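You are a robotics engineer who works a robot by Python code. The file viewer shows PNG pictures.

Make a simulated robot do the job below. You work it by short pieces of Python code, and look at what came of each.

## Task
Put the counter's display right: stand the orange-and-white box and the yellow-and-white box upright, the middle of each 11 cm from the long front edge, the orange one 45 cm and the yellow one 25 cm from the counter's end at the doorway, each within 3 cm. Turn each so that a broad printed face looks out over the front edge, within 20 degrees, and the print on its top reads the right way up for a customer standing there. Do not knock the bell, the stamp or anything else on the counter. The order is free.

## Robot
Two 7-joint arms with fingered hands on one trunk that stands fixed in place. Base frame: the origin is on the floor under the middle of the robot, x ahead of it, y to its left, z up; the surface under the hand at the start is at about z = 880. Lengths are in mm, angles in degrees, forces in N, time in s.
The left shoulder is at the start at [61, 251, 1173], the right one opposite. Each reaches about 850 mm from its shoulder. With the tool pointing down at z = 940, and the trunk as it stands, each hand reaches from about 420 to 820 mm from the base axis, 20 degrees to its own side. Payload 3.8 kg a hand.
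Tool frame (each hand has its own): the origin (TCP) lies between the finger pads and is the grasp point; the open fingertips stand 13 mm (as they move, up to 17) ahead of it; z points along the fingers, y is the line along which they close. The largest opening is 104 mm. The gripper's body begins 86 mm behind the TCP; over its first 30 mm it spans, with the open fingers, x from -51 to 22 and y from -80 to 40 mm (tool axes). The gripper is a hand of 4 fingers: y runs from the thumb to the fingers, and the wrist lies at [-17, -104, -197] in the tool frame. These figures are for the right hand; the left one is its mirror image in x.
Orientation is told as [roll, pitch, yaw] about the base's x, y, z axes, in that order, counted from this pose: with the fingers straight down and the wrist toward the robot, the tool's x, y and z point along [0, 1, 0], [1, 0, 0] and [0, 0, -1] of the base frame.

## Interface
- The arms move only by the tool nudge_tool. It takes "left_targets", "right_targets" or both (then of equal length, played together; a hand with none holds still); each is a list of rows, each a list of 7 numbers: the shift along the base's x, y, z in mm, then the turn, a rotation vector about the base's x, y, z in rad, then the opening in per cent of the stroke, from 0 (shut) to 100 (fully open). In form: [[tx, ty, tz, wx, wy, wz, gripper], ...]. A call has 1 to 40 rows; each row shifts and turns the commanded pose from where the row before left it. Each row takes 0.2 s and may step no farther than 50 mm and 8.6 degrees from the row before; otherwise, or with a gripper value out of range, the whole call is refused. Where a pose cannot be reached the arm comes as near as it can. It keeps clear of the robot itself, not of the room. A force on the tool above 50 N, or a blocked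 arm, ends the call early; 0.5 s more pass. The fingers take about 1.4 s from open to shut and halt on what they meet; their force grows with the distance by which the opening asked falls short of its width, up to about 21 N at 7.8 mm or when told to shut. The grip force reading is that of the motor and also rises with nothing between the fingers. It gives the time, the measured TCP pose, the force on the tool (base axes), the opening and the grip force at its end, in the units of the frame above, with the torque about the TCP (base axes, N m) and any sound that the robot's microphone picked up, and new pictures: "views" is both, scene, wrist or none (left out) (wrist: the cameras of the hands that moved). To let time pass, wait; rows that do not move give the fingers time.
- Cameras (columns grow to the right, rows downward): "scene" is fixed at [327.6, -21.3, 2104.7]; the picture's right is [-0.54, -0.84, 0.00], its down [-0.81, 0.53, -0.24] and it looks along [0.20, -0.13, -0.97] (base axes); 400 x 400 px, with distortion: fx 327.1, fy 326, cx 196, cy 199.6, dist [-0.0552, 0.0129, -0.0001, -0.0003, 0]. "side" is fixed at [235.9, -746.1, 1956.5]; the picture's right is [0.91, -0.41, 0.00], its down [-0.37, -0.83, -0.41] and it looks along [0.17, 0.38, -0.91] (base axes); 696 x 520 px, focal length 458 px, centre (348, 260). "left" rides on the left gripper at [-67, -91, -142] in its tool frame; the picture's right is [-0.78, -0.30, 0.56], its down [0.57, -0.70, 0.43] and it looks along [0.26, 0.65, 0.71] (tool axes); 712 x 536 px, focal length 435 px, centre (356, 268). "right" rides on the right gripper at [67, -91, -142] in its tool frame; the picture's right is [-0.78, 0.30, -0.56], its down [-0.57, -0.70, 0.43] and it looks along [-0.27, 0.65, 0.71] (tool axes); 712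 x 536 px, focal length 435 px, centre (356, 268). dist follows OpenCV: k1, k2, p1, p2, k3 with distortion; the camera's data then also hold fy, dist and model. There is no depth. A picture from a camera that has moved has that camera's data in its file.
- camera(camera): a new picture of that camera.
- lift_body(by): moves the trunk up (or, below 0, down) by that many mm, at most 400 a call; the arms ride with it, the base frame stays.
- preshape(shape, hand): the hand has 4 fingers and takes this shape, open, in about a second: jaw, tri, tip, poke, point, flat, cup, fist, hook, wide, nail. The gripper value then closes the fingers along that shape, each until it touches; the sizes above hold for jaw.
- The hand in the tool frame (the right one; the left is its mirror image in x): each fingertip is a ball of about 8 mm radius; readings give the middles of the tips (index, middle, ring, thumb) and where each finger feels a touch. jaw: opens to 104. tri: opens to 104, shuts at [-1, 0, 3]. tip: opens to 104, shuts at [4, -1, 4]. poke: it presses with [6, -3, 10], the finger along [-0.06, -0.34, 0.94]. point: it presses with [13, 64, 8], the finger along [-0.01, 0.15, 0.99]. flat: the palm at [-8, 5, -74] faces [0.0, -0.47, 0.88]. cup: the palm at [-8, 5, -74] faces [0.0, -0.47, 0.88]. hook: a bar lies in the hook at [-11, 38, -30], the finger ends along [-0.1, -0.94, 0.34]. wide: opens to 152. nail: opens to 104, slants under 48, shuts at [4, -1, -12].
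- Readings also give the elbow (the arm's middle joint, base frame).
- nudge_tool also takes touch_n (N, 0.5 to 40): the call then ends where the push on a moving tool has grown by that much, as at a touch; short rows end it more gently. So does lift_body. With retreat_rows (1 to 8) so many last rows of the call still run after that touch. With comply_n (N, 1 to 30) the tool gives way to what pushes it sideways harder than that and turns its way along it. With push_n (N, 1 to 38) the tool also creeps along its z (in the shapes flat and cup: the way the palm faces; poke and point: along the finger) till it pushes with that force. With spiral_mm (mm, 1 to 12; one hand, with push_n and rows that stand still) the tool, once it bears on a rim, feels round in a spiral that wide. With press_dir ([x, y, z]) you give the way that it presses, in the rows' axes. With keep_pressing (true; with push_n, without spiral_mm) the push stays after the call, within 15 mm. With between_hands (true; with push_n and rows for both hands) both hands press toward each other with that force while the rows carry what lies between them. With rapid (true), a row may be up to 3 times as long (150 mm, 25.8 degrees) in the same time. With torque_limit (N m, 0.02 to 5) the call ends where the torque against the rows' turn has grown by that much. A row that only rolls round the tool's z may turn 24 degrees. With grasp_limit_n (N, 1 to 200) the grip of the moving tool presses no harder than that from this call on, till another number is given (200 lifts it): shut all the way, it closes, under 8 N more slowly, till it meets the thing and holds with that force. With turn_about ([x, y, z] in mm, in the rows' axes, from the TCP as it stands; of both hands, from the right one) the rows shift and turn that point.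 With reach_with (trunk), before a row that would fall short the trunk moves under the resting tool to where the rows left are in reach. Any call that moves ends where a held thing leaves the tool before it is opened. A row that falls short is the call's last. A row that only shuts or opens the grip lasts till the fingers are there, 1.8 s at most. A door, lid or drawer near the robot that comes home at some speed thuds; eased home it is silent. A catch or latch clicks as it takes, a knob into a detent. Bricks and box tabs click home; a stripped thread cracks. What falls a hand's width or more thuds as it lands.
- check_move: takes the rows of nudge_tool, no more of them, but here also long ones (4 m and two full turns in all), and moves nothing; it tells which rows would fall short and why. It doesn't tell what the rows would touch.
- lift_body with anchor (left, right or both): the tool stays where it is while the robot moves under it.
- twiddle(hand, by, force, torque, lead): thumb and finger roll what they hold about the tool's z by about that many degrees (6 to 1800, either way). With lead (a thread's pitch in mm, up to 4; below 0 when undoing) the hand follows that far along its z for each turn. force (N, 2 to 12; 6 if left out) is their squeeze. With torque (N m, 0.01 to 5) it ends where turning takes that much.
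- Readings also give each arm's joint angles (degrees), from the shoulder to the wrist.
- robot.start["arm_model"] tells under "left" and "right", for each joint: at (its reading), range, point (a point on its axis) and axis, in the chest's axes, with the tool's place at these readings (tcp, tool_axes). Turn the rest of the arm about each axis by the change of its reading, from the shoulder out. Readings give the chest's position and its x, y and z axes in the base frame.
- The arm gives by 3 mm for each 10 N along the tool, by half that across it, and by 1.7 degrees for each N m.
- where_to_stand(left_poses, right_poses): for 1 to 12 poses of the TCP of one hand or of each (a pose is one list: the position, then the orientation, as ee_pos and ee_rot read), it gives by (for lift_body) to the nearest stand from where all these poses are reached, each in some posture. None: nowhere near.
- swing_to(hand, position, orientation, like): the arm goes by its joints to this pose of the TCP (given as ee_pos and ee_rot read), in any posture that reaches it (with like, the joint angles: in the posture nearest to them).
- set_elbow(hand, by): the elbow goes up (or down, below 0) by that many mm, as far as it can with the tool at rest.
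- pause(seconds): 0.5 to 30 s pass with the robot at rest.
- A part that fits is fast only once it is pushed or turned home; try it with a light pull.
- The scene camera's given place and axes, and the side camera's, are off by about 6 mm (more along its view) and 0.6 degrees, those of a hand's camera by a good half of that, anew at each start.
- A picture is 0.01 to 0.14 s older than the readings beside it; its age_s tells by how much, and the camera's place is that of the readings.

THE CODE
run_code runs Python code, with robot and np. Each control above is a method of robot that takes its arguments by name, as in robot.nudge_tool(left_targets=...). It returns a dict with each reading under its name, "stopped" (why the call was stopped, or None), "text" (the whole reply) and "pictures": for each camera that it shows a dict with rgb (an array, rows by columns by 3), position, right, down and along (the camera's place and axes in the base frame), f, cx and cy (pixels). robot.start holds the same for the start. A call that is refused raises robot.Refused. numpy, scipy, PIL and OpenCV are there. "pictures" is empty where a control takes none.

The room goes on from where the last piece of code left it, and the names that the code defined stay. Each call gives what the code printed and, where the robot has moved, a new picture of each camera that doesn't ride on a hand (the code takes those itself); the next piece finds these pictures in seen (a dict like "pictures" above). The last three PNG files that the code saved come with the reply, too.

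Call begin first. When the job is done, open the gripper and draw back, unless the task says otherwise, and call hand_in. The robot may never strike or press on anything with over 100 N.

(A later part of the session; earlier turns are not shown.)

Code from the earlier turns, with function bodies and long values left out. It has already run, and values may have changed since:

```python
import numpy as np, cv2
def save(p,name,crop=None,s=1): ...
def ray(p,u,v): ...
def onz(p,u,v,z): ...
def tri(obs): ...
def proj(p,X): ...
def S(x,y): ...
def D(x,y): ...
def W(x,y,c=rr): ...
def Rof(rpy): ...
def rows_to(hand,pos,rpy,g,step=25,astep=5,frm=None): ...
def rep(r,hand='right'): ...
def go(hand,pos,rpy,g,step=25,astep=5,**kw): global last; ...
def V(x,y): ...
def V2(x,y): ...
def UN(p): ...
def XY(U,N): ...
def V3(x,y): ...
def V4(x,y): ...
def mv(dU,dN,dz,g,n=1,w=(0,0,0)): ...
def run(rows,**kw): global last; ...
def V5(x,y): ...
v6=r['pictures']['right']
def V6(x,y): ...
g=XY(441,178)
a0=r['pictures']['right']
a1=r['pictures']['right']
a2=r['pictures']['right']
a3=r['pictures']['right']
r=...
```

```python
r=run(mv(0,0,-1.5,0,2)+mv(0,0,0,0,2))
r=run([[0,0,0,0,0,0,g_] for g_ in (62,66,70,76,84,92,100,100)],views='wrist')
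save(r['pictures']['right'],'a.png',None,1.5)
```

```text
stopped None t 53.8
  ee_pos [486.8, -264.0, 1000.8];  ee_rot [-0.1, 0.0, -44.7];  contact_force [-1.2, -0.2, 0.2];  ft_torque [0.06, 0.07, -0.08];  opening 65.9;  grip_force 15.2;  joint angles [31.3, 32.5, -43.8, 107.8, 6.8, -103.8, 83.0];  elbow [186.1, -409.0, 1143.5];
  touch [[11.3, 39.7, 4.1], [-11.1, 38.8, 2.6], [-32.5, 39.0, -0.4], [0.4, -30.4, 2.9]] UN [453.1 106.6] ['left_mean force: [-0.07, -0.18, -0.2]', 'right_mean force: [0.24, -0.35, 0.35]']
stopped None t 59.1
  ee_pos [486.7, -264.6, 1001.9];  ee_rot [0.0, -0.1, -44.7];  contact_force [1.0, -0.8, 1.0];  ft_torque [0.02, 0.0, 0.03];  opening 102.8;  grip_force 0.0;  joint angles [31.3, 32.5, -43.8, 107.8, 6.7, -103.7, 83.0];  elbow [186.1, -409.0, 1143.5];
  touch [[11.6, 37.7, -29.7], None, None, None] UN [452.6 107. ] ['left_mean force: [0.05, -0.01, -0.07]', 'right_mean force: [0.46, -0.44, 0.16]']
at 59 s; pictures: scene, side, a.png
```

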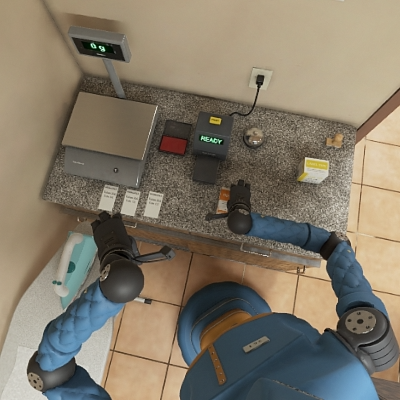

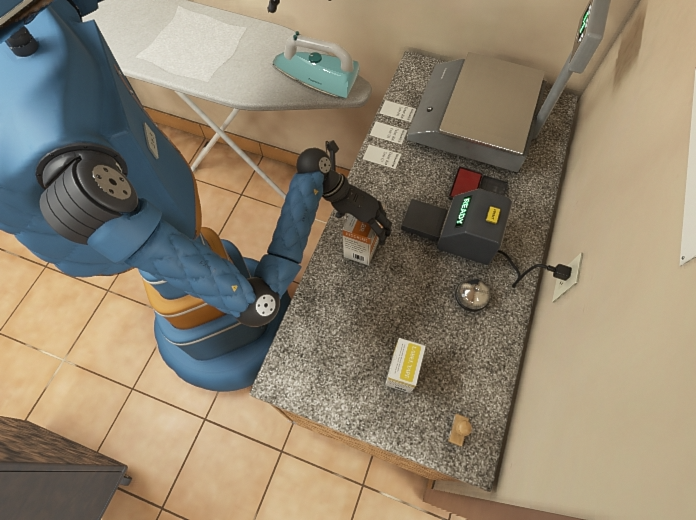

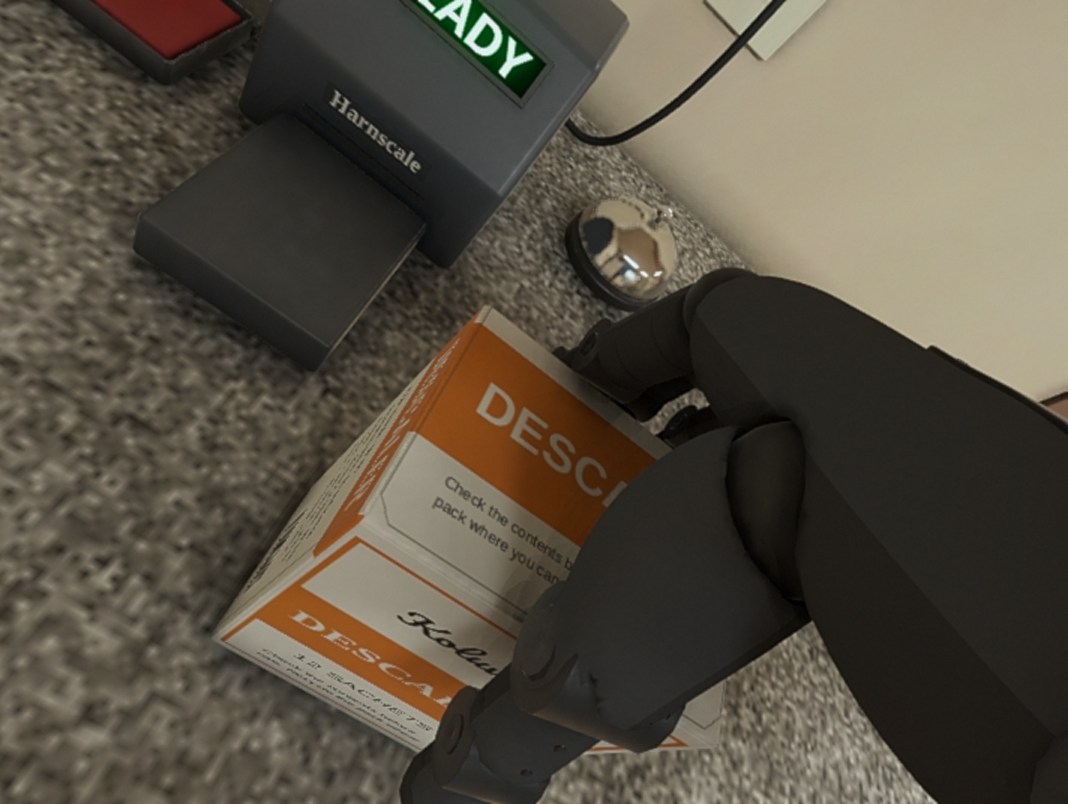

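```python
r=run(mv(0,4,4,100,2)+mv(0,0,70,100,7),views='wrist')
v7=r['pictures']['right']; save(v7,'a.png',None,1.5)
g=XY(177,307)
rows=rows_to('right',[g[0],g[1],1075],[0,0,-41],100)
print(robot.check_move(right_targets=[[float(x) for x in q] for q in rows])['text'])
```

```text
stopped None t 61.4
  ee_pos [492.0, -266.2, 1074.1];  ee_rot [0.1, -0.1, -44.6];  contact_force [0.3, -0.9, -0.4];  ft_torque [-0.03, 0.0, -0.01];  opening 103.5;  grip_force 0.1;  joint angles [37.2, 32.2, -39.8, 113.1, 10.7, -113.8, 78.5];  elbow [212.8, -404.6, 1160.2];
  touch None UN [455.2 111.9] []
every row is in reach
right fingertips at the last pose, as now bent (base frame): [[483.0, -632.0, 1072.0], [469.0, -650.0, 1072.0], [453.0, -668.0, 1075.0], [386.0, -563.0, 1074.0]]
at 61 s; pictures: scene, side, a.png
```

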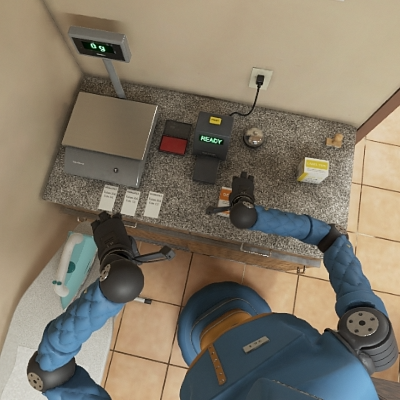

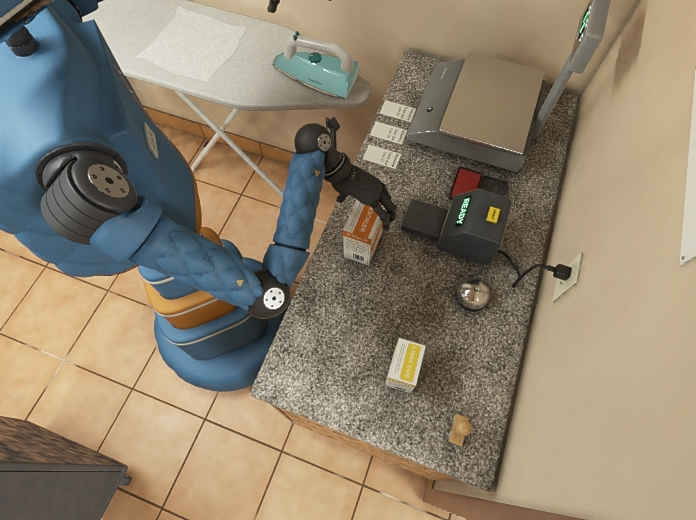

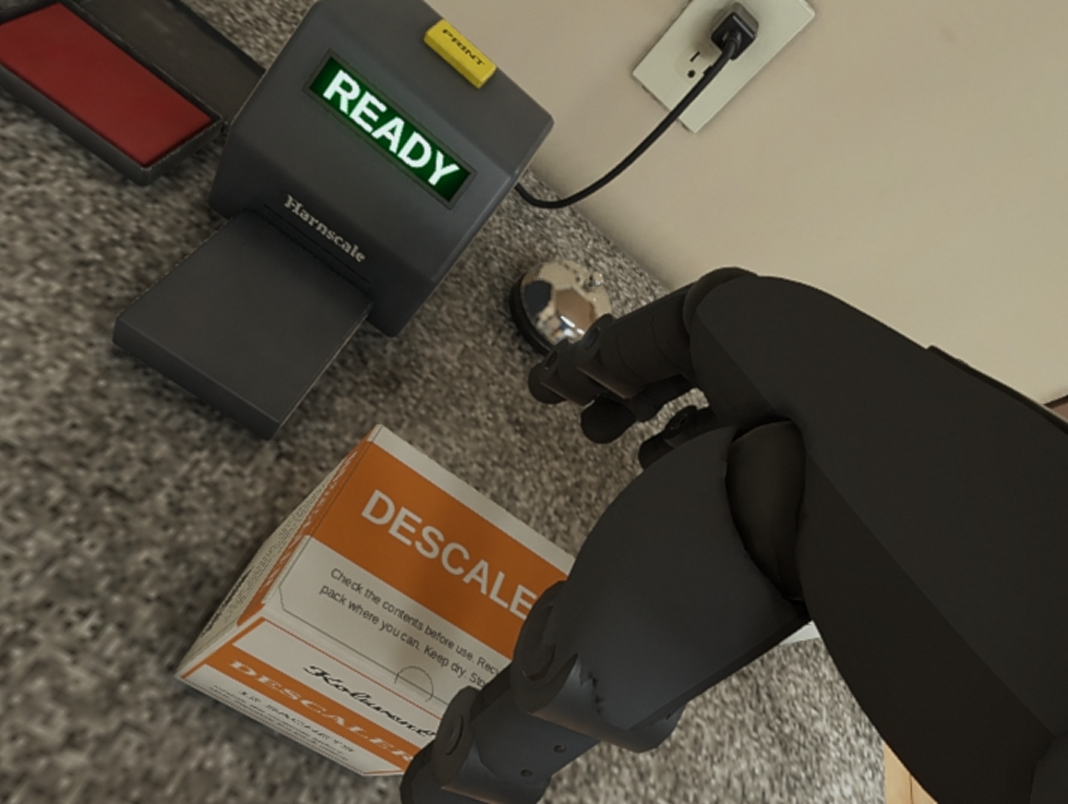

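```python
def V7(x,y): return W(x,y,v7)
print([UN(onz(*V7(*q),1029)) for q in [(379,423),(262,603)]], [UN(onz(*V7(*q),882)) for q in [(176,674),(364,776)]])
g=XY(177,307)
r=go('right',[g[0],g[1],1075],[0,0,-41],100,step=20)
r=go('right',[g[0],g[1],1030],[0,0,-41],100,step=15,views='wrist')
v8=r['pictures']['right']; save(v8,'a.png',None,1.5); print(UN(r['right_ee_pos']))
```

```text
[array([499. , 141.1]), array([499.8,  73.5])] [array([498.6,  74.2]), array([401.6,  72. ])]
stopped None t 65.9
  ee_pos [431.0, -603.0, 1075.7];  ee_rot [0.1, 0.2, -41.3];  contact_force [-0.7, 0.9, 0.7];  ft_torque [-0.01, -0.01, -0.02];  opening 103.5;  grip_force 0.1;  joint angles [-12.8, 81.8, 3.3, 100.9, 47.3, -60.6, 63.0];  elbow [44.0, -568.4, 1323.7];
stopped None t 67.5
  ee_pos [433.3, -601.6, 1030.0];  ee_rot [0.0, -0.1, -40.8];  contact_force [-0.1, 1.0, -0.1];  ft_torque [0.0, 0.0, 0.02];  opening 103.5;  grip_force 0.0;  joint angles [-4.4, 75.2, -6.8, 97.2, 40.9, -58.3, 61.8];  elbow [48.7, -562.4, 1290.6];
[176.6 307.5]
at 68 s; pictures: scene, side, a.png
```

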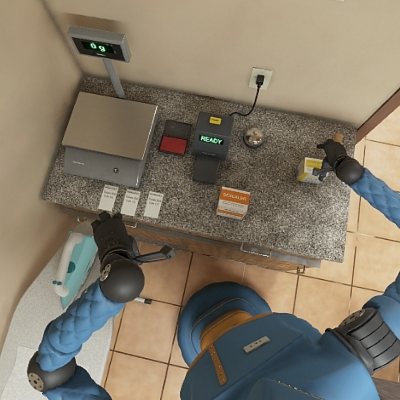

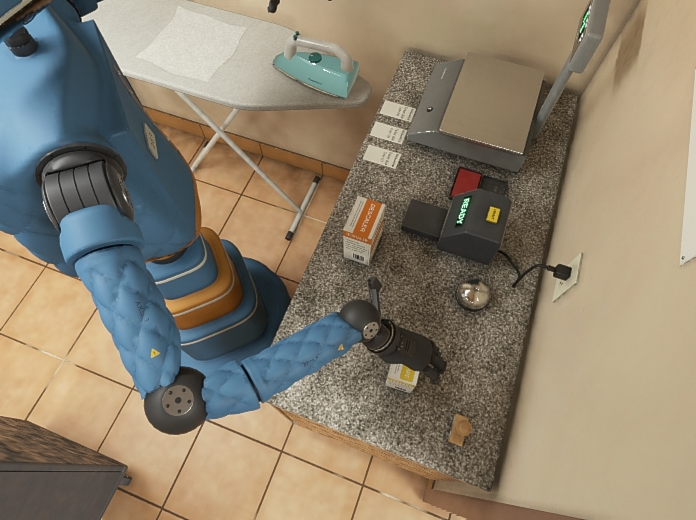

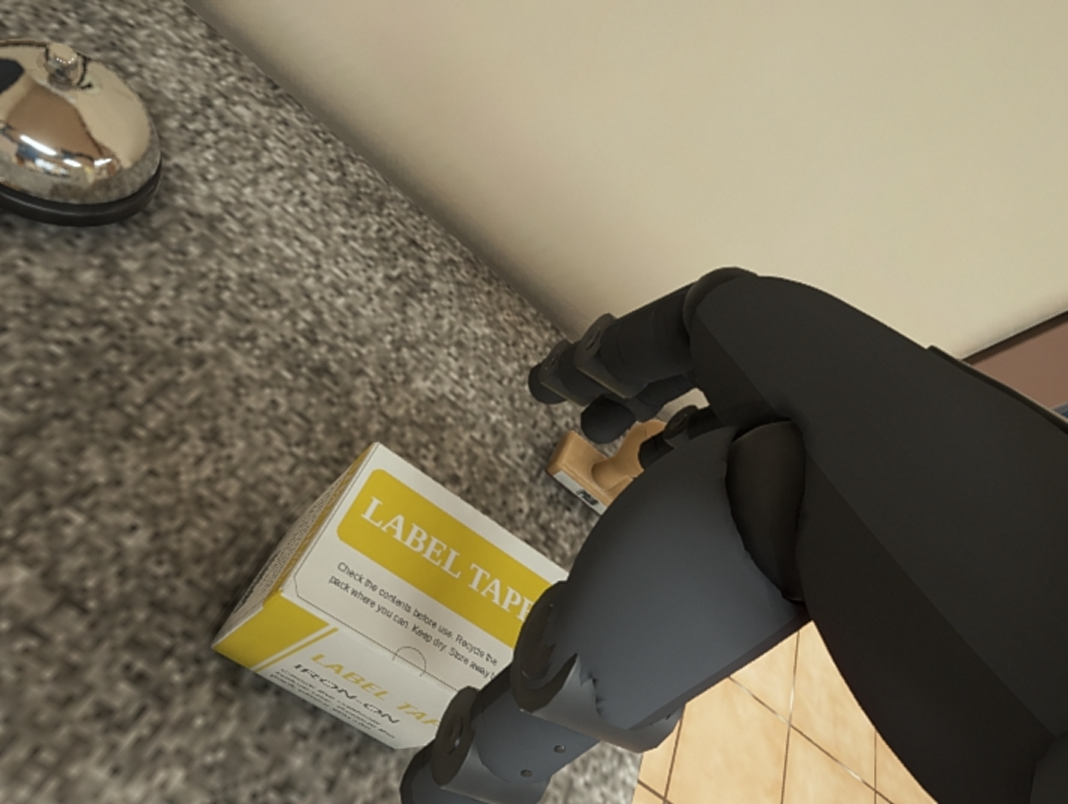

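```python
def V8(x,y): return W(x,y,v8)
c=[UN(onz(*V8(*q),978)) for q in [(376,441),(276,592)]]+[UN(onz(*V8(*q),882)) for q in [(211,647),(397,750)]]
print(c,(c[0]+c[3])/2)
g=XY(177,308)
r=go('right',[g[0],g[1],951],[0,0,-41],100,step=8,touch_n=3,views='wrist')
print(UN(r['right_ee_pos']),r.get('right_touch'))
save(r['pictures']['right'],'b.png',None,1.5)
```

```text
[array([221., 334.]), array([218.4, 274.9]), array([217.3, 275.5]), array([129.7, 280. ])] [175.3 307. ]
stopped None t 71.1
  ee_pos [433.7, -600.6, 950.4];  ee_rot [0.2, 0.1, -41.0];  contact_force [0.1, -0.2, -0.3];  ft_torque [0.0, -0.03, 0.02];  opening 103.5;  grip_force 0.0;  joint angles [0.1, 64.4, -13.0, 88.4, 31.8, -53.3, 59.6];  elbow [52.0, -539.3, 1231.0];
[177.6 307.1] None
at 71 s; pictures: scene, side, b.png
```

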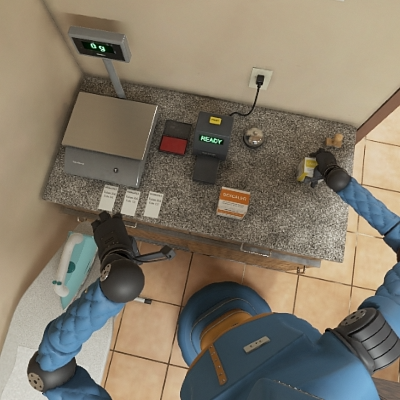

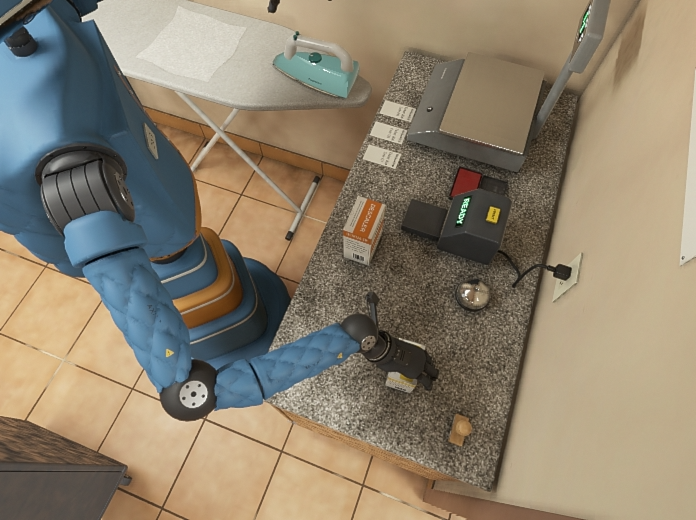

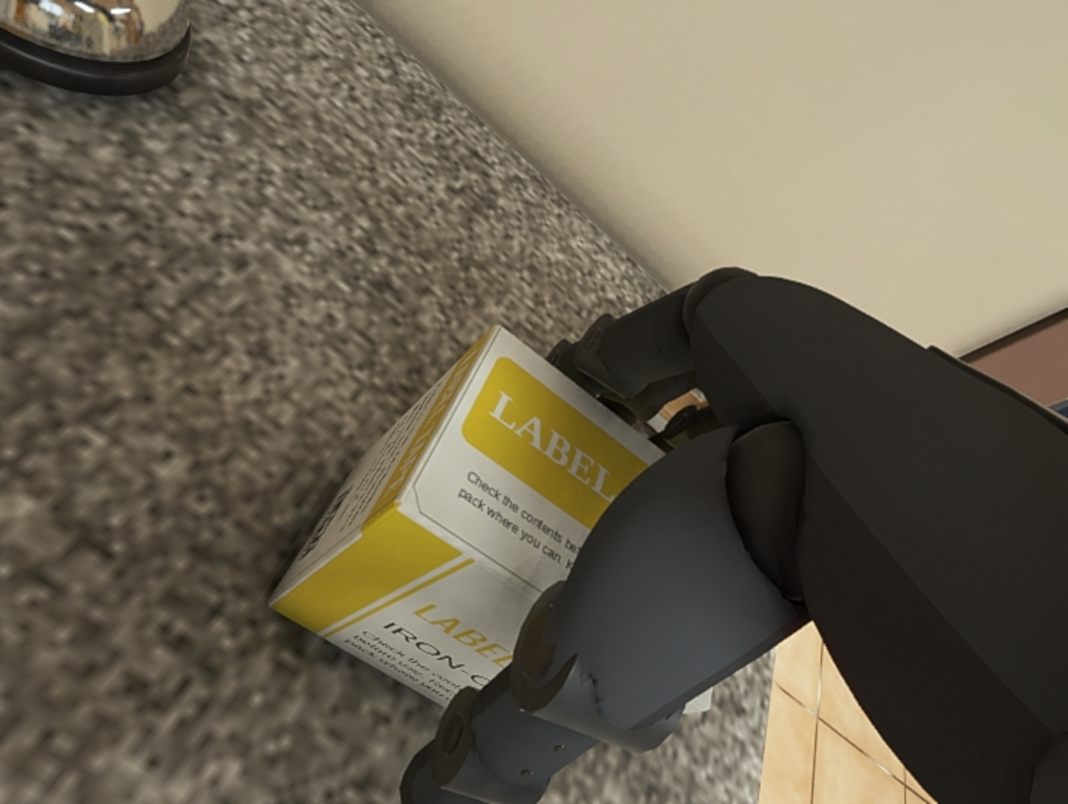

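```python
r=run([[0,0,0,0,0,0,g_] for g_ in (85,72,64,58,52,40,0,0)],grasp_limit_n=15,views='wrist')
print(r['right_fingertips']); a0=r['pictures']['right']
r=run(mv(0,0,8,0,3)+mv(0,0,0,0,3),views='wrist'); a1=r['pictures']['right']; print(r['right_fingertips'])
r=run(mv(0,0,0,0,6),views='wrist'); a2=r['pictures']['right']; print(r['right_fingertips'])
save(np.hstack([a['rgb'][170:536,120:520] for a in (a0,a1,a2)]),'b.png',None,1.3)
print(robot.check_move(right_targets=mv(74,-198,0,0,24,w=(0,0,np.radians(-3.5))))['text'])
```

```text
stopped None t 74.1
  ee_pos [433.4, -600.6, 950.1];  ee_rot [0.2, 0.0, -41.0];  contact_force [-0.8, -1.1, 0.0];  ft_torque [-0.01, -0.02, 0.02];  opening 54.2;  grip_force 14.8;  joint angles [0.1, 64.4, -13.0, 88.4, 31.7, -53.3, 59.6];  elbow [52.0, -539.3, 1231.0];
  touch [[10.1, 32.2, 4.1], [-11.2, 31.2, 4.0], [-33.1, 30.9, -0.1], [0.5, -28.6, 3.0]] UN [177.3 306.9] ['left_mean force: [0.0, -0.16, 0.07]', 'right_mean force: [0.12, -0.05, -0.09]']
[[9.9, 37.0, 4.1], [-11.0, 37.1, 3.6], [-32.7, 36.4, -0.1], [0.6, -32.8, 3.2]]
stopped None t 75.4
  ee_pos [433.6, -600.1, 959.9];  ee_rot [0.2, 0.1, -41.0];  contact_force [0.8, 0.0, -1.2];  ft_torque [0.02, -0.01, 0.01];  opening 54.2;  grip_force 14.8;  joint angles [-0.3, 65.4, -12.4, 89.6, 32.6, -54.1, 59.8];  elbow [53.8, -540.0, 1236.1];
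  touch [[10.3, 32.0, 3.8], [-10.8, 30.8, 3.6], [-32.4, 30.5, 0.2], [-0.2, -28.0, 3.7]] UN [177.8 306.7] ['left_mean force: [0.26, -0.15, 0.16]', 'right_mean force: [-0.1, 0.26, -0.66]']
[[9.9, 37.0, 4.1], [-11.0, 37.1, 3.6], [-32.7, 36.4, -0.1], [0.6, -32.8, 3.2]]
stopped None t 76.7
  ee_pos [433.8, -600.2, 960.0];  ee_rot [0.2, 0.0, -41.0];  contact_force [-0.5, 0.6, -1.0];  ft_torque [-0.01, 0.0, -0.02];  opening 54.2;  grip_force 15.1;  joint angles [-0.3, 65.4, -12.4, 89.6, 32.6, -54.1, 59.8];  elbow [53.8, -540.0, 1236.1];
  touch [[9.9, 32.6, 4.0], [-11.1, 30.7, 3.9], [-33.9, 30.6, -0.7], [-0.2, -27.8, 3.3]] UN [177.9 306.9] ['left_mean force: [-0.21, -0.04, -0.15]', 'right_mean force: [-0.05, 0.06, -1.06]']
[[9.9, 37.0, 4.1], [-11.0, 37.1, 3.6], [-32.7, 36.4, -0.1], [0.6, -32.8, 3.2]]
every row is in reach
right fingertips at the last pose, as now bent (base frame): [[378.0, -428.0, 955.0], [364.0, -443.0, 955.0], [348.0, -458.0, 959.0], [322.0, -386.0, 956.0]]
at 77 s; pictures: scene, side, b.png
```

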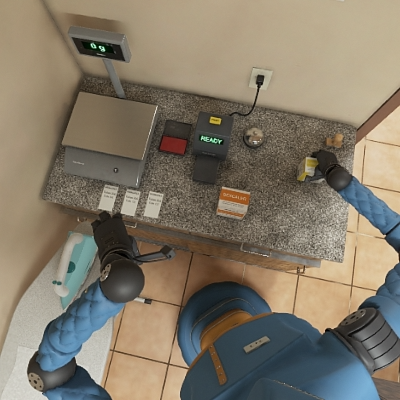

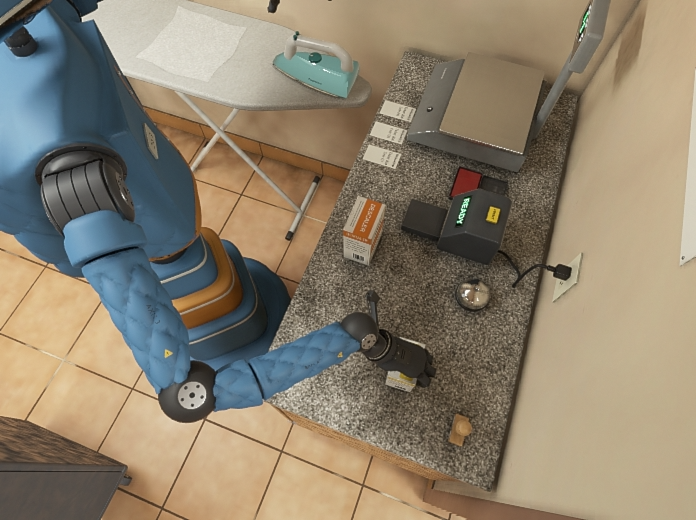

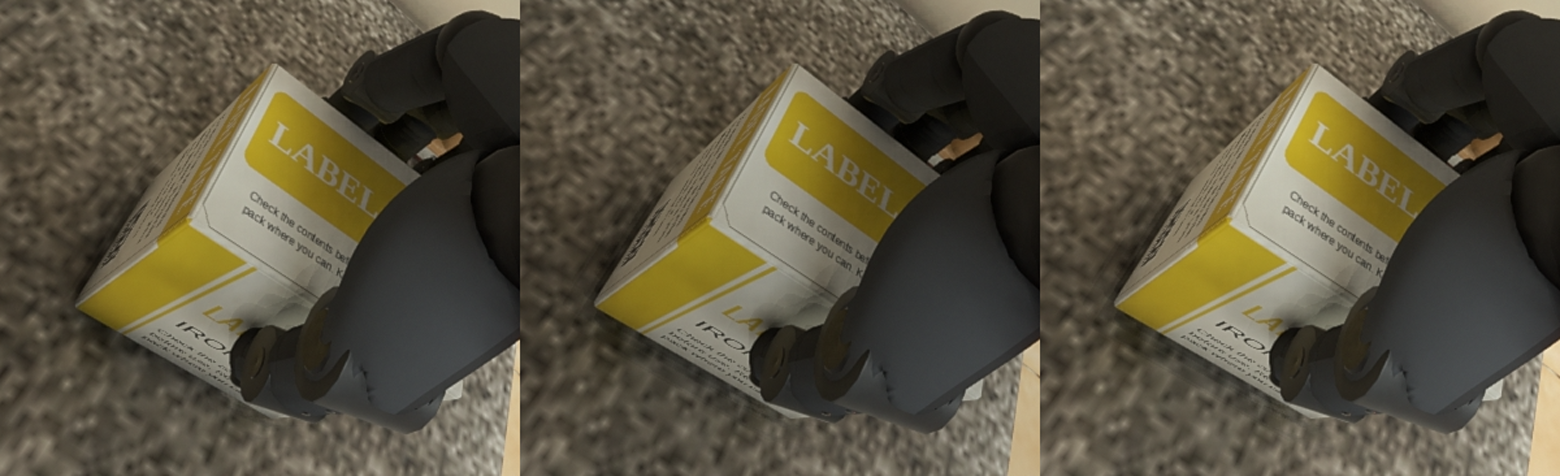

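```python
r=run(mv(0,-3,7,0,2)+mv(74,-194,0,0,24,w=(0,0,np.radians(-3.3)))+mv(0,0,0,0,2),views='wrist')
save(r['pictures']['right'],'b.png',None,1.5)
```

```text
stopped None t 82.4
  ee_pos [345.5, -408.3, 966.2];  ee_rot [0.1, 0.3, -44.2];  contact_force [-0.7, 0.7, -0.7];  ft_torque [0.0, 0.01, 0.01];  opening 54.2;  grip_force 14.7;  joint angles [-11.8, 58.1, -16.3, 127.7, 10.3, -84.5, 86.4];  elbow [12.4, -516.4, 1195.4];
  touch [[10.6, 32.3, 3.6], [-11.1, 30.5, 4.5], [-32.6, 30.8, -0.3], [0.1, -27.7, 3.5]] UN [251.2 108.8] ['left_mean force: [-0.02, -0.07, -0.26]', 'right_mean force: [0.11, 0.53, -0.69]']
at 82 s; pictures: scene, side, b.png
```

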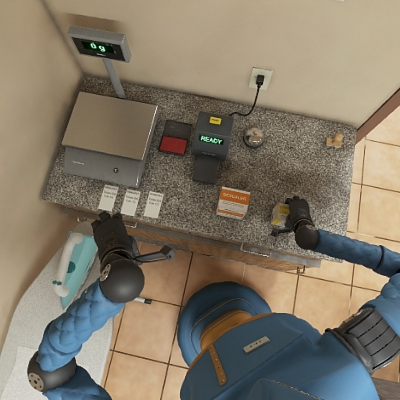

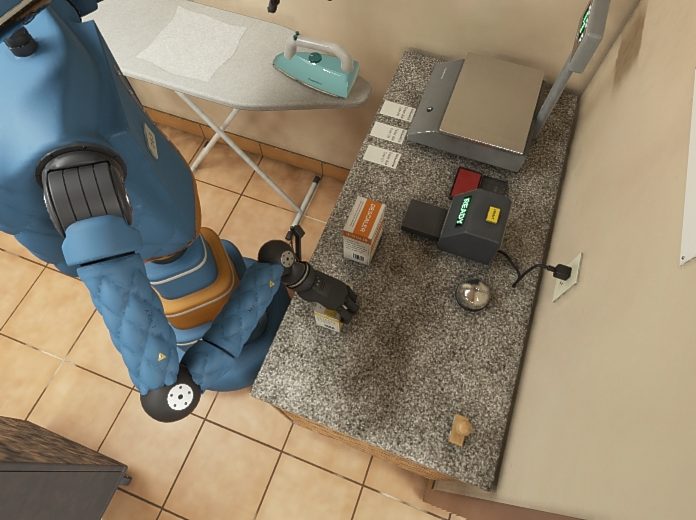

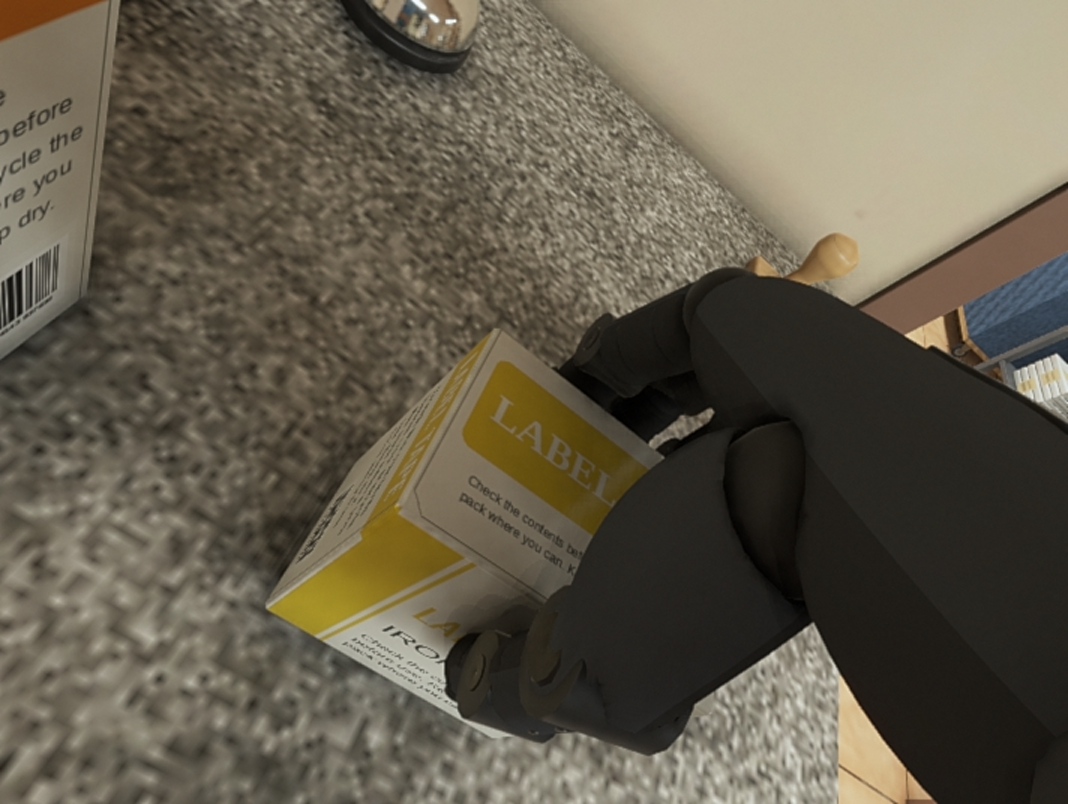

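```python
r=run(mv(0.5,1,-10,0,3))
r=run(mv(0,0,-10,0,8),touch_n=2.5)
r=run(mv(0,0,0,0,3))
```

```text
stopped None t 83.4
  ee_pos [347.9, -410.3, 955.3];  ee_rot [0.0, 0.3, -44.2];  contact_force [-0.3, -0.1, -1.2];  ft_torque [-0.03, 0.01, 0.0];  opening 54.2;  grip_force 15.1;  joint angles [-11.5, 57.0, -17.3, 125.8, 9.1, -83.0, 86.1];  elbow [16.7, -516.0, 1190.7];
  touch [[9.9, 32.4, 3.5], [-11.0, 31.0, 3.8], [-33.3, 30.8, 0.2], [-0.7, -27.2, 2.4]] UN [251.4 111.9] []
stopped stopped in row 7 (right hand): the force on the tool changed by as much as was asked; the commanded pose now lies on the row's line, as far along as the tool got t 85.3
  ee_pos [346.8, -410.1, 950.2];  ee_rot [0.1, 0.3, -44.2];  contact_force [0.2, 0.0, -0.3];  ft_torque [-0.02, 0.01, 0.01];  opening 53.3;  grip_force 15.0;  joint angles [-11.5, 56.5, -17.7, 125.0, 8.4, -82.4, 86.0];  elbow [13.5, -511.7, 1190.1];
  touch [[10.5, 29.9, 4.6], [-11.0, 31.3, 4.3], [-32.8, 31.2, 0.2], [1.3, -28.1, 3.1]] UN [250.8 110.9] []
stopped None t 86.0
  ee_pos [346.8, -410.1, 950.2];  ee_rot [0.1, 0.3, -44.2];  contact_force [-0.4, -0.2, -0.8];  ft_torque [0.02, -0.01, -0.01];  opening 53.3;  grip_force 15.5;  joint angles [-11.5, 56.5, -17.7, 125.0, 8.4, -82.4, 86.0];  elbow [13.5, -511.7, 1190.1];
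  touch [[9.8, 30.3, 3.8], [-11.8, 31.1, 3.7], [-32.7, 30.5, -0.6], [0.9, -28.0, 2.8]] UN [250.8 110.9] ['left_mean force: [0.07, -0.27, -0.15]', 'right_mean force: [0.13, -0.02, 0.01]']
at 86 s; pictures: scene, side
```

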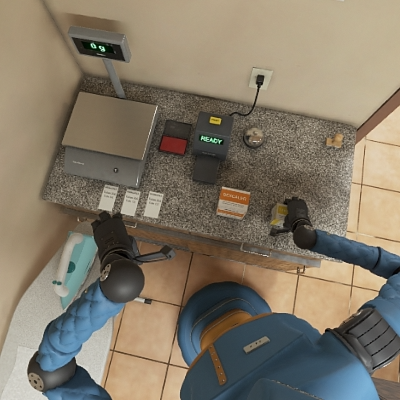

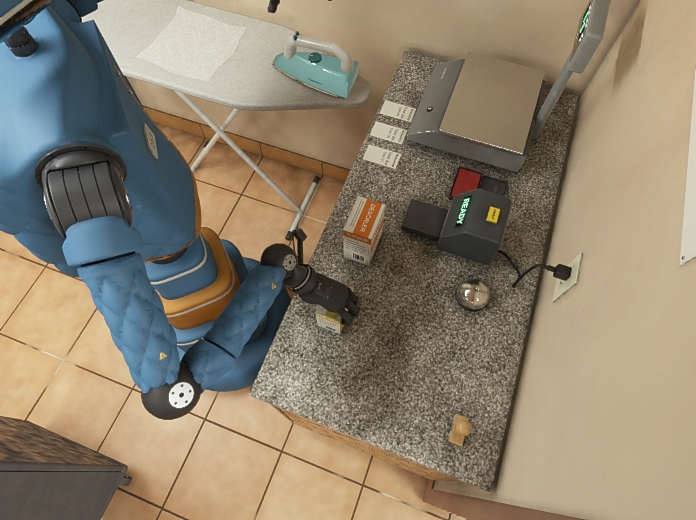

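```python
r=run([[0,0,0,0,0,0,g_] for g_ in (56,62,72,86,100,100)])
r=run(mv(0,2,8,100,2)+mv(0,0,72,100,6),views='wrist')
v9=r['pictures']['right']; save(v9,'a.png',None,1.5)
for q in ([*XY(150,130),1150,0,0,-45],[*XY(100,150),1200,0,0,-20],[405,-440,1295,0,0,0]):
    print(q,robot.check_move(right_targets=[[float(x) for x in w] for w in rows_to('right',q[:3],q[3:],100)])['text'])
```

```text
stopped None t 89.0
  ee_pos [346.8, -410.1, 950.4];  ee_rot [0.1, 0.3, -44.2];  contact_force [0.6, -0.1, 0.9];  ft_torque [-0.01, 0.0, 0.03];  opening 104.0;  grip_force 0.0;  joint angles [-11.5, 56.5, -17.7, 125.0, 8.5, -82.4, 86.0];  elbow [13.5, -511.7, 1190.1];
  touch None UN [250.8 110.9] ['left_mean force: [-0.07, 0.02, -0.08]', 'right_mean force: [0.08, -0.07, -0.14]']
stopped None t 91.8
  ee_pos [349.3, -410.5, 1030.3];  ee_rot [0.1, 0.3, -44.2];  contact_force [-0.3, 0.4, 0.0];  ft_torque [-0.02, 0.0, -0.04];  opening 104.0;  grip_force 0.0;  joint angles [-10.0, 62.0, -9.2, 134.8, 19.2, -92.4, 84.4];  elbow [25.7, -533.8, 1217.5];
  touch None UN [252.3 113. ] []
[np.float64(288.9898987322333), np.float64(-494.85786437626905), 1150, 0, 0, -45] every row is in reach
right fingertips at the last pose, as now bent (base frame): [[340.0, -529.0, 1147.0], [324.0, -546.0, 1146.0], [307.0, -563.0, 1150.0], [248.0, -453.0, 1148.0]]
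[np.float64(267.7766952966369), np.float64(-544.3553390593274), 1200, 0, 0, -20] every row is in reach
right fingertips at the last pose, as now bent (base frame): [[328.0, -554.0, 1197.0], [321.0, -576.0, 1196.0], [312.0, -598.0, 1200.0], [212.0, -524.0, 1199.0]]
[405, -440, 1295, 0, 0, 0] every row is in reach
right fingertips at the last pose, as now bent (base frame): [[465.0, -429.0, 1292.0], [466.0, -452.0, 1291.0], [466.0, -476.0, 1295.0], [346.0, -440.0, 1294.0]]
at 92 s; pictures: scene, side, a.png
```

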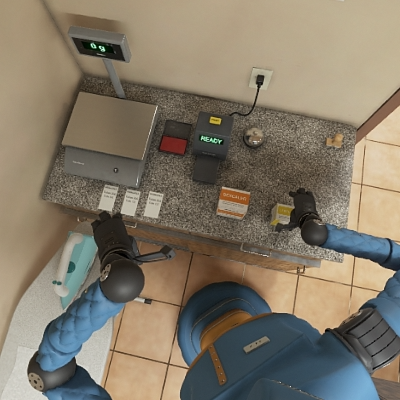

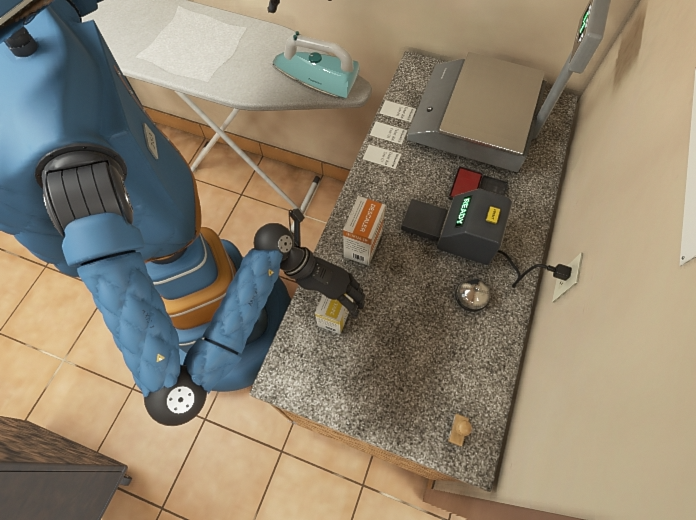

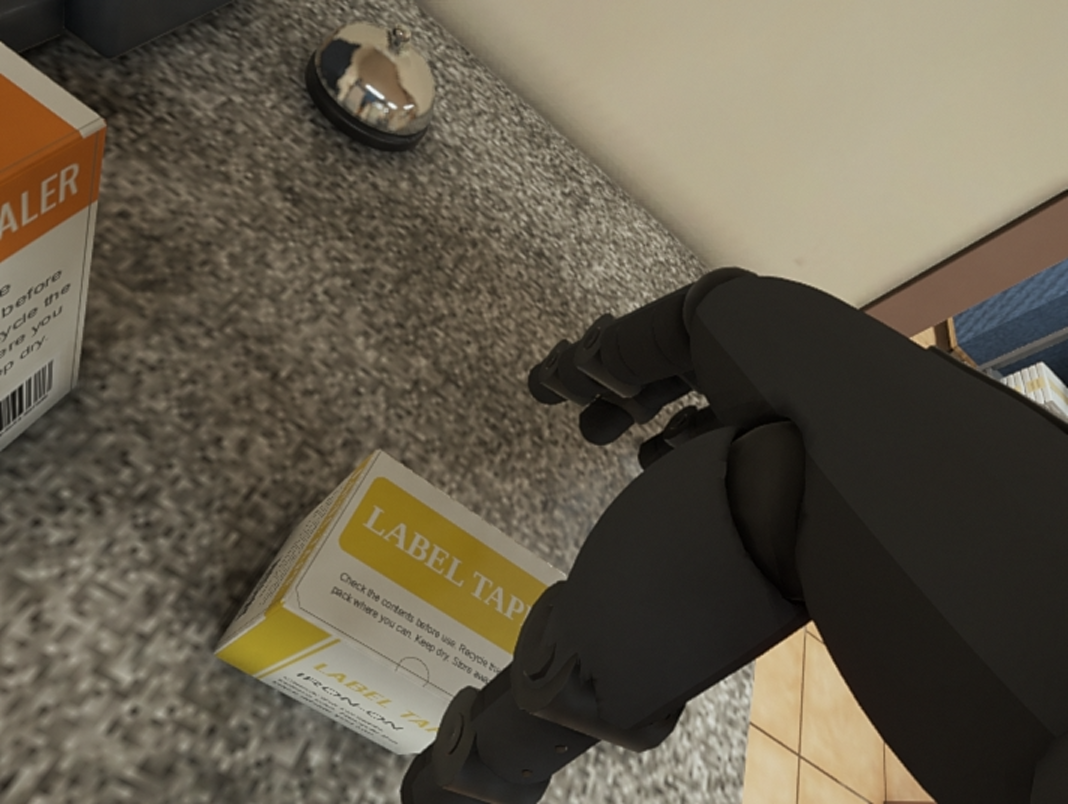

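```python
def V9(x,y): return W(x,y,v9)
c=[UN(onz(*V9(*q),978)) for q in [(379,449),(279,602)]]+[UN(onz(*V9(*q),882)) for q in [(215,653),(402,756)]]
print(c,(c[0]+c[3])/2)
r=go('right',[330,-470,1130],[0,0,-35],100,step=20)
r=go('right',[300,-530,1280],[0,0,10],100,step=25,views='wrist')
v10=r['pictures']['right']; save(v10,'a.png',None,1.5)
s2=robot.camera(camera='side')['pictures']['side']; c2=robot.camera(camera='scene')['pictures']['scene']
save(s2,'b.png',(230,160,530,500),3); save(c2,'c.png',(180,90,380,290),5)
```

```text
[array([294.2, 137.9]), array([295.2,  79.2]), array([293.8,  79.6]), array([205.5,  79. ])] [249.9 108.5]
stopped None t 93.6
  ee_pos [330.9, -470.1, 1127.9];  ee_rot [0.1, -0.1, -35.2];  contact_force [1.0, -0.9, -1.2];  ft_torque [0.0, 0.03, 0.01];  opening 104.0;  grip_force 0.0;  joint angles [-34.7, 63.2, 37.4, 139.1, 40.9, -88.3, 62.0];  elbow [-31.0, -546.5, 1257.5];
stopped None t 96.0
  ee_pos [300.7, -531.2, 1282.9];  ee_rot [0.0, -0.2, 10.0];  contact_force [-0.7, -0.9, -0.5];  ft_torque [-0.04, 0.0, 0.0];  opening 104.0;  grip_force 0.0;  joint angles [-29.7, 65.5, 72.4, 117.8, 89.1, -96.5, -3.1];  elbow [-23.5, -554.2, 1277.1];
at 96 s; pictures: scene, side, a.png, b.png, c.png
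```

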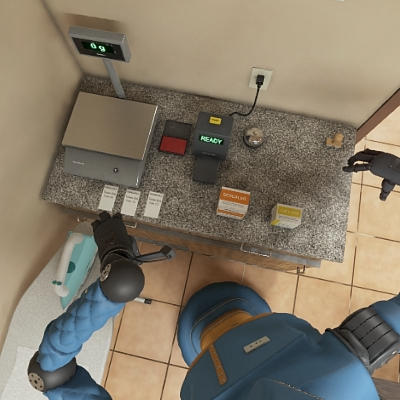

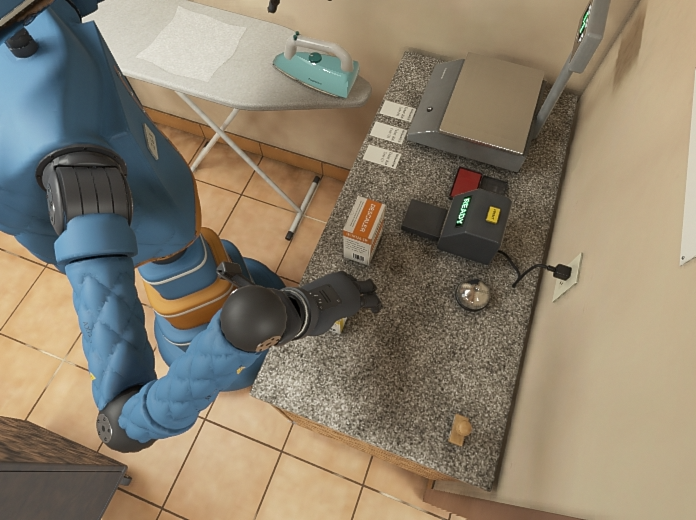

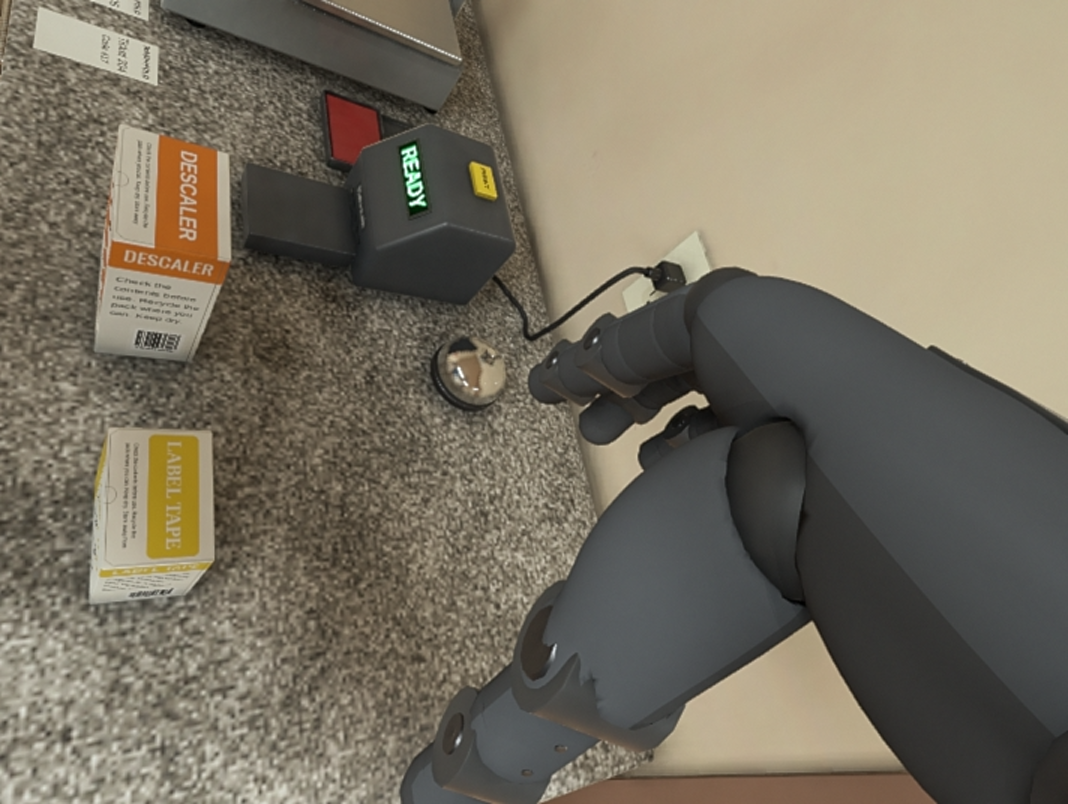

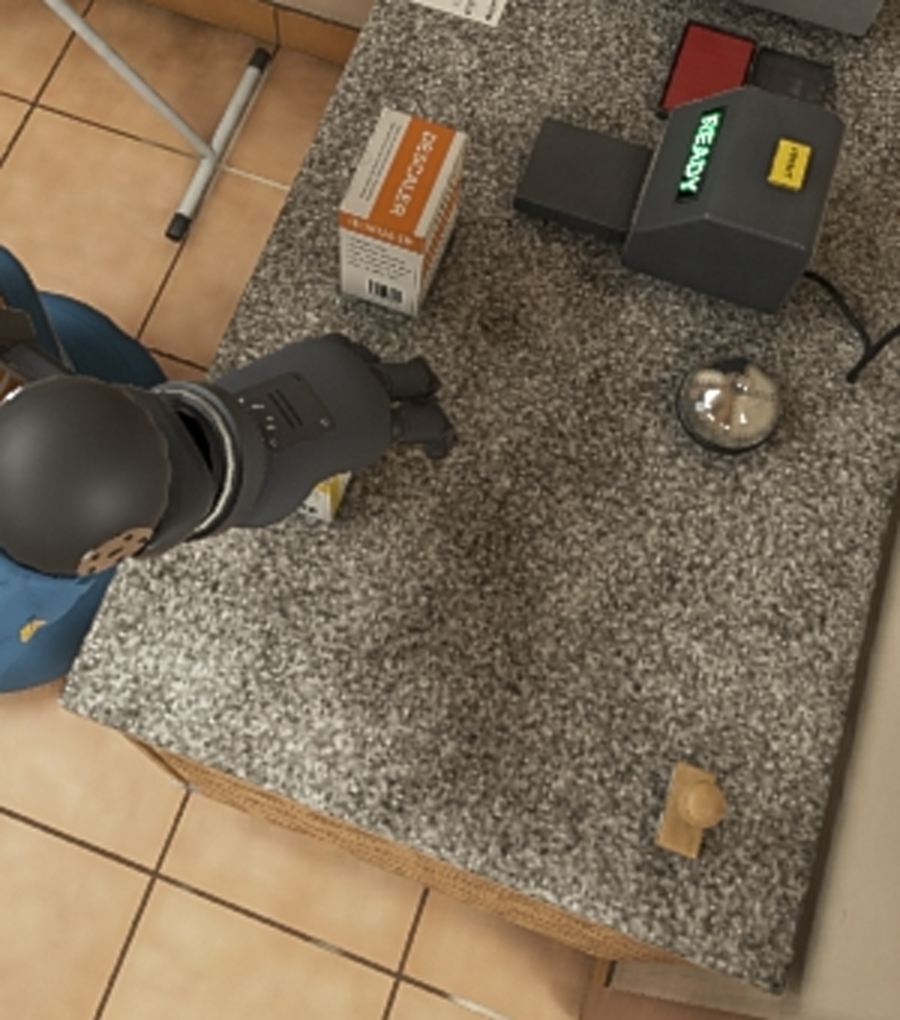

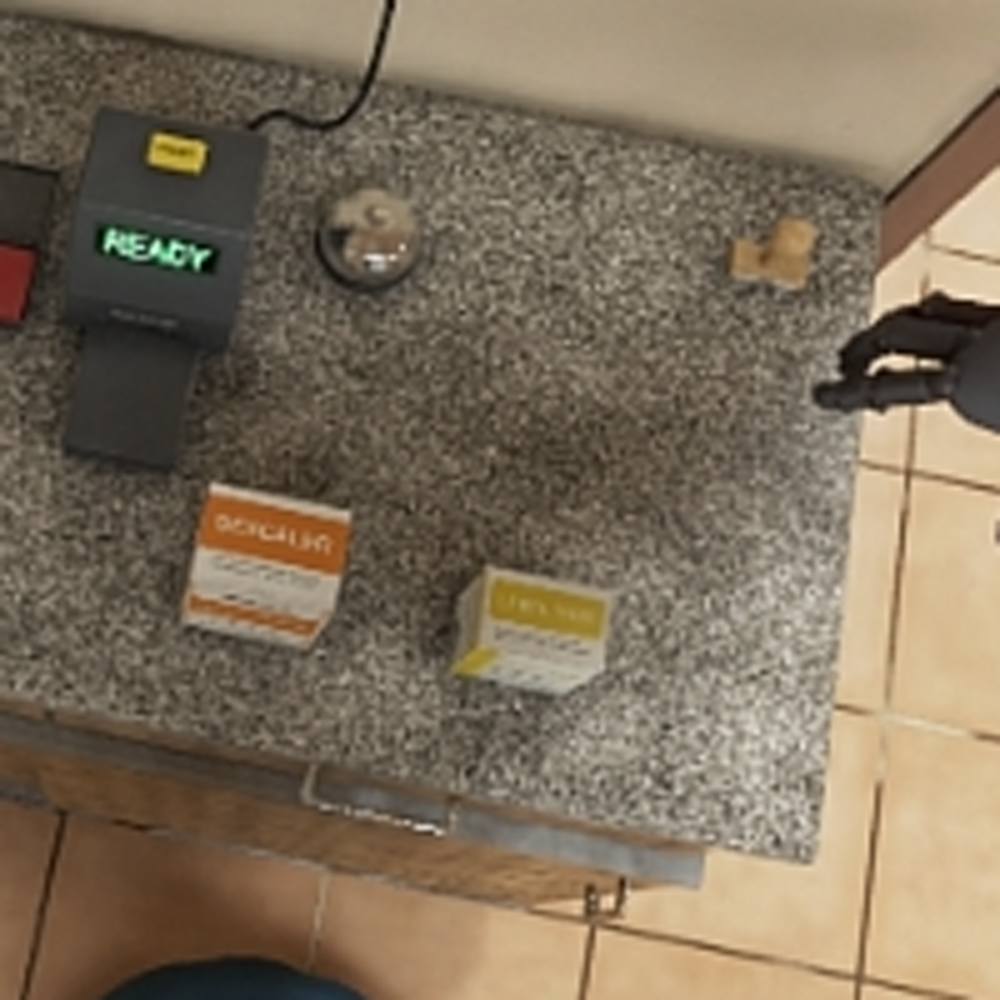

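```python
def C(x,y): return UN(onz(c2,(x+.5)/5-.5+180,(y+.5)/5-.5+90,882))
def Sd(x,y): return UN(onz(s2,(x+.5)/3-.5+230,(y+.5)/3-.5+160,882))
print('scene corner',C(812,862),'end edge',C(850,520),'orange front bottom',C(183,624),C(309,649),'yellow front bottom',C(451,674),C(565,696))
print('side corner',Sd(62,704),'front edge',Sd(290,187),Sd(235,310),'orange bottom right',Sd(342,291),Sd(413,316),'yellow BR',Sd(331,522))
def Vx(x,y,z): return UN(onz(*W(x,y,v10),z))
o=[Vx(*q,1029) for q in [(120,124),(230,154),(231,262),(112,241)]]; y=[Vx(*q,978) for q in [(109,428),(212,431),(214,562),(103,566)]]
print('hand cam orange',o,np.mean(o,0),'yellow',y,np.mean(y,0),'front edge',Vx(3,55,882))
```

```text
scene corner [-5.9 -0.6] end edge [ -7.5 270.3] orange front bottom [488.5  79.7] [391.   80.6] yellow front bottom [281.9  84. ] [194.1  85.3]
side corner [-3.4  9.1] front edge [472.1   3.2] [344.1   4.2] orange bottom right [393.4  83.2] [393.1 148.3] yellow BR [200.6 148.2]
hand cam orange [array([495.4,  80.1]), array([495.1, 149.8]), array([396.5, 148. ]), array([396.2,  78.9])] [445.8 114.2] yellow [array([290.9,  85.2]), array([291.5, 144.1]), array([202. , 143.9]), array([204.2,  85.4])] [247.2 114.7] front edge [687.   -0.2]
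at 96 s; pictures: none, as the robot has not moved
```

Request:
hand_in()

```text
Handed in.
```

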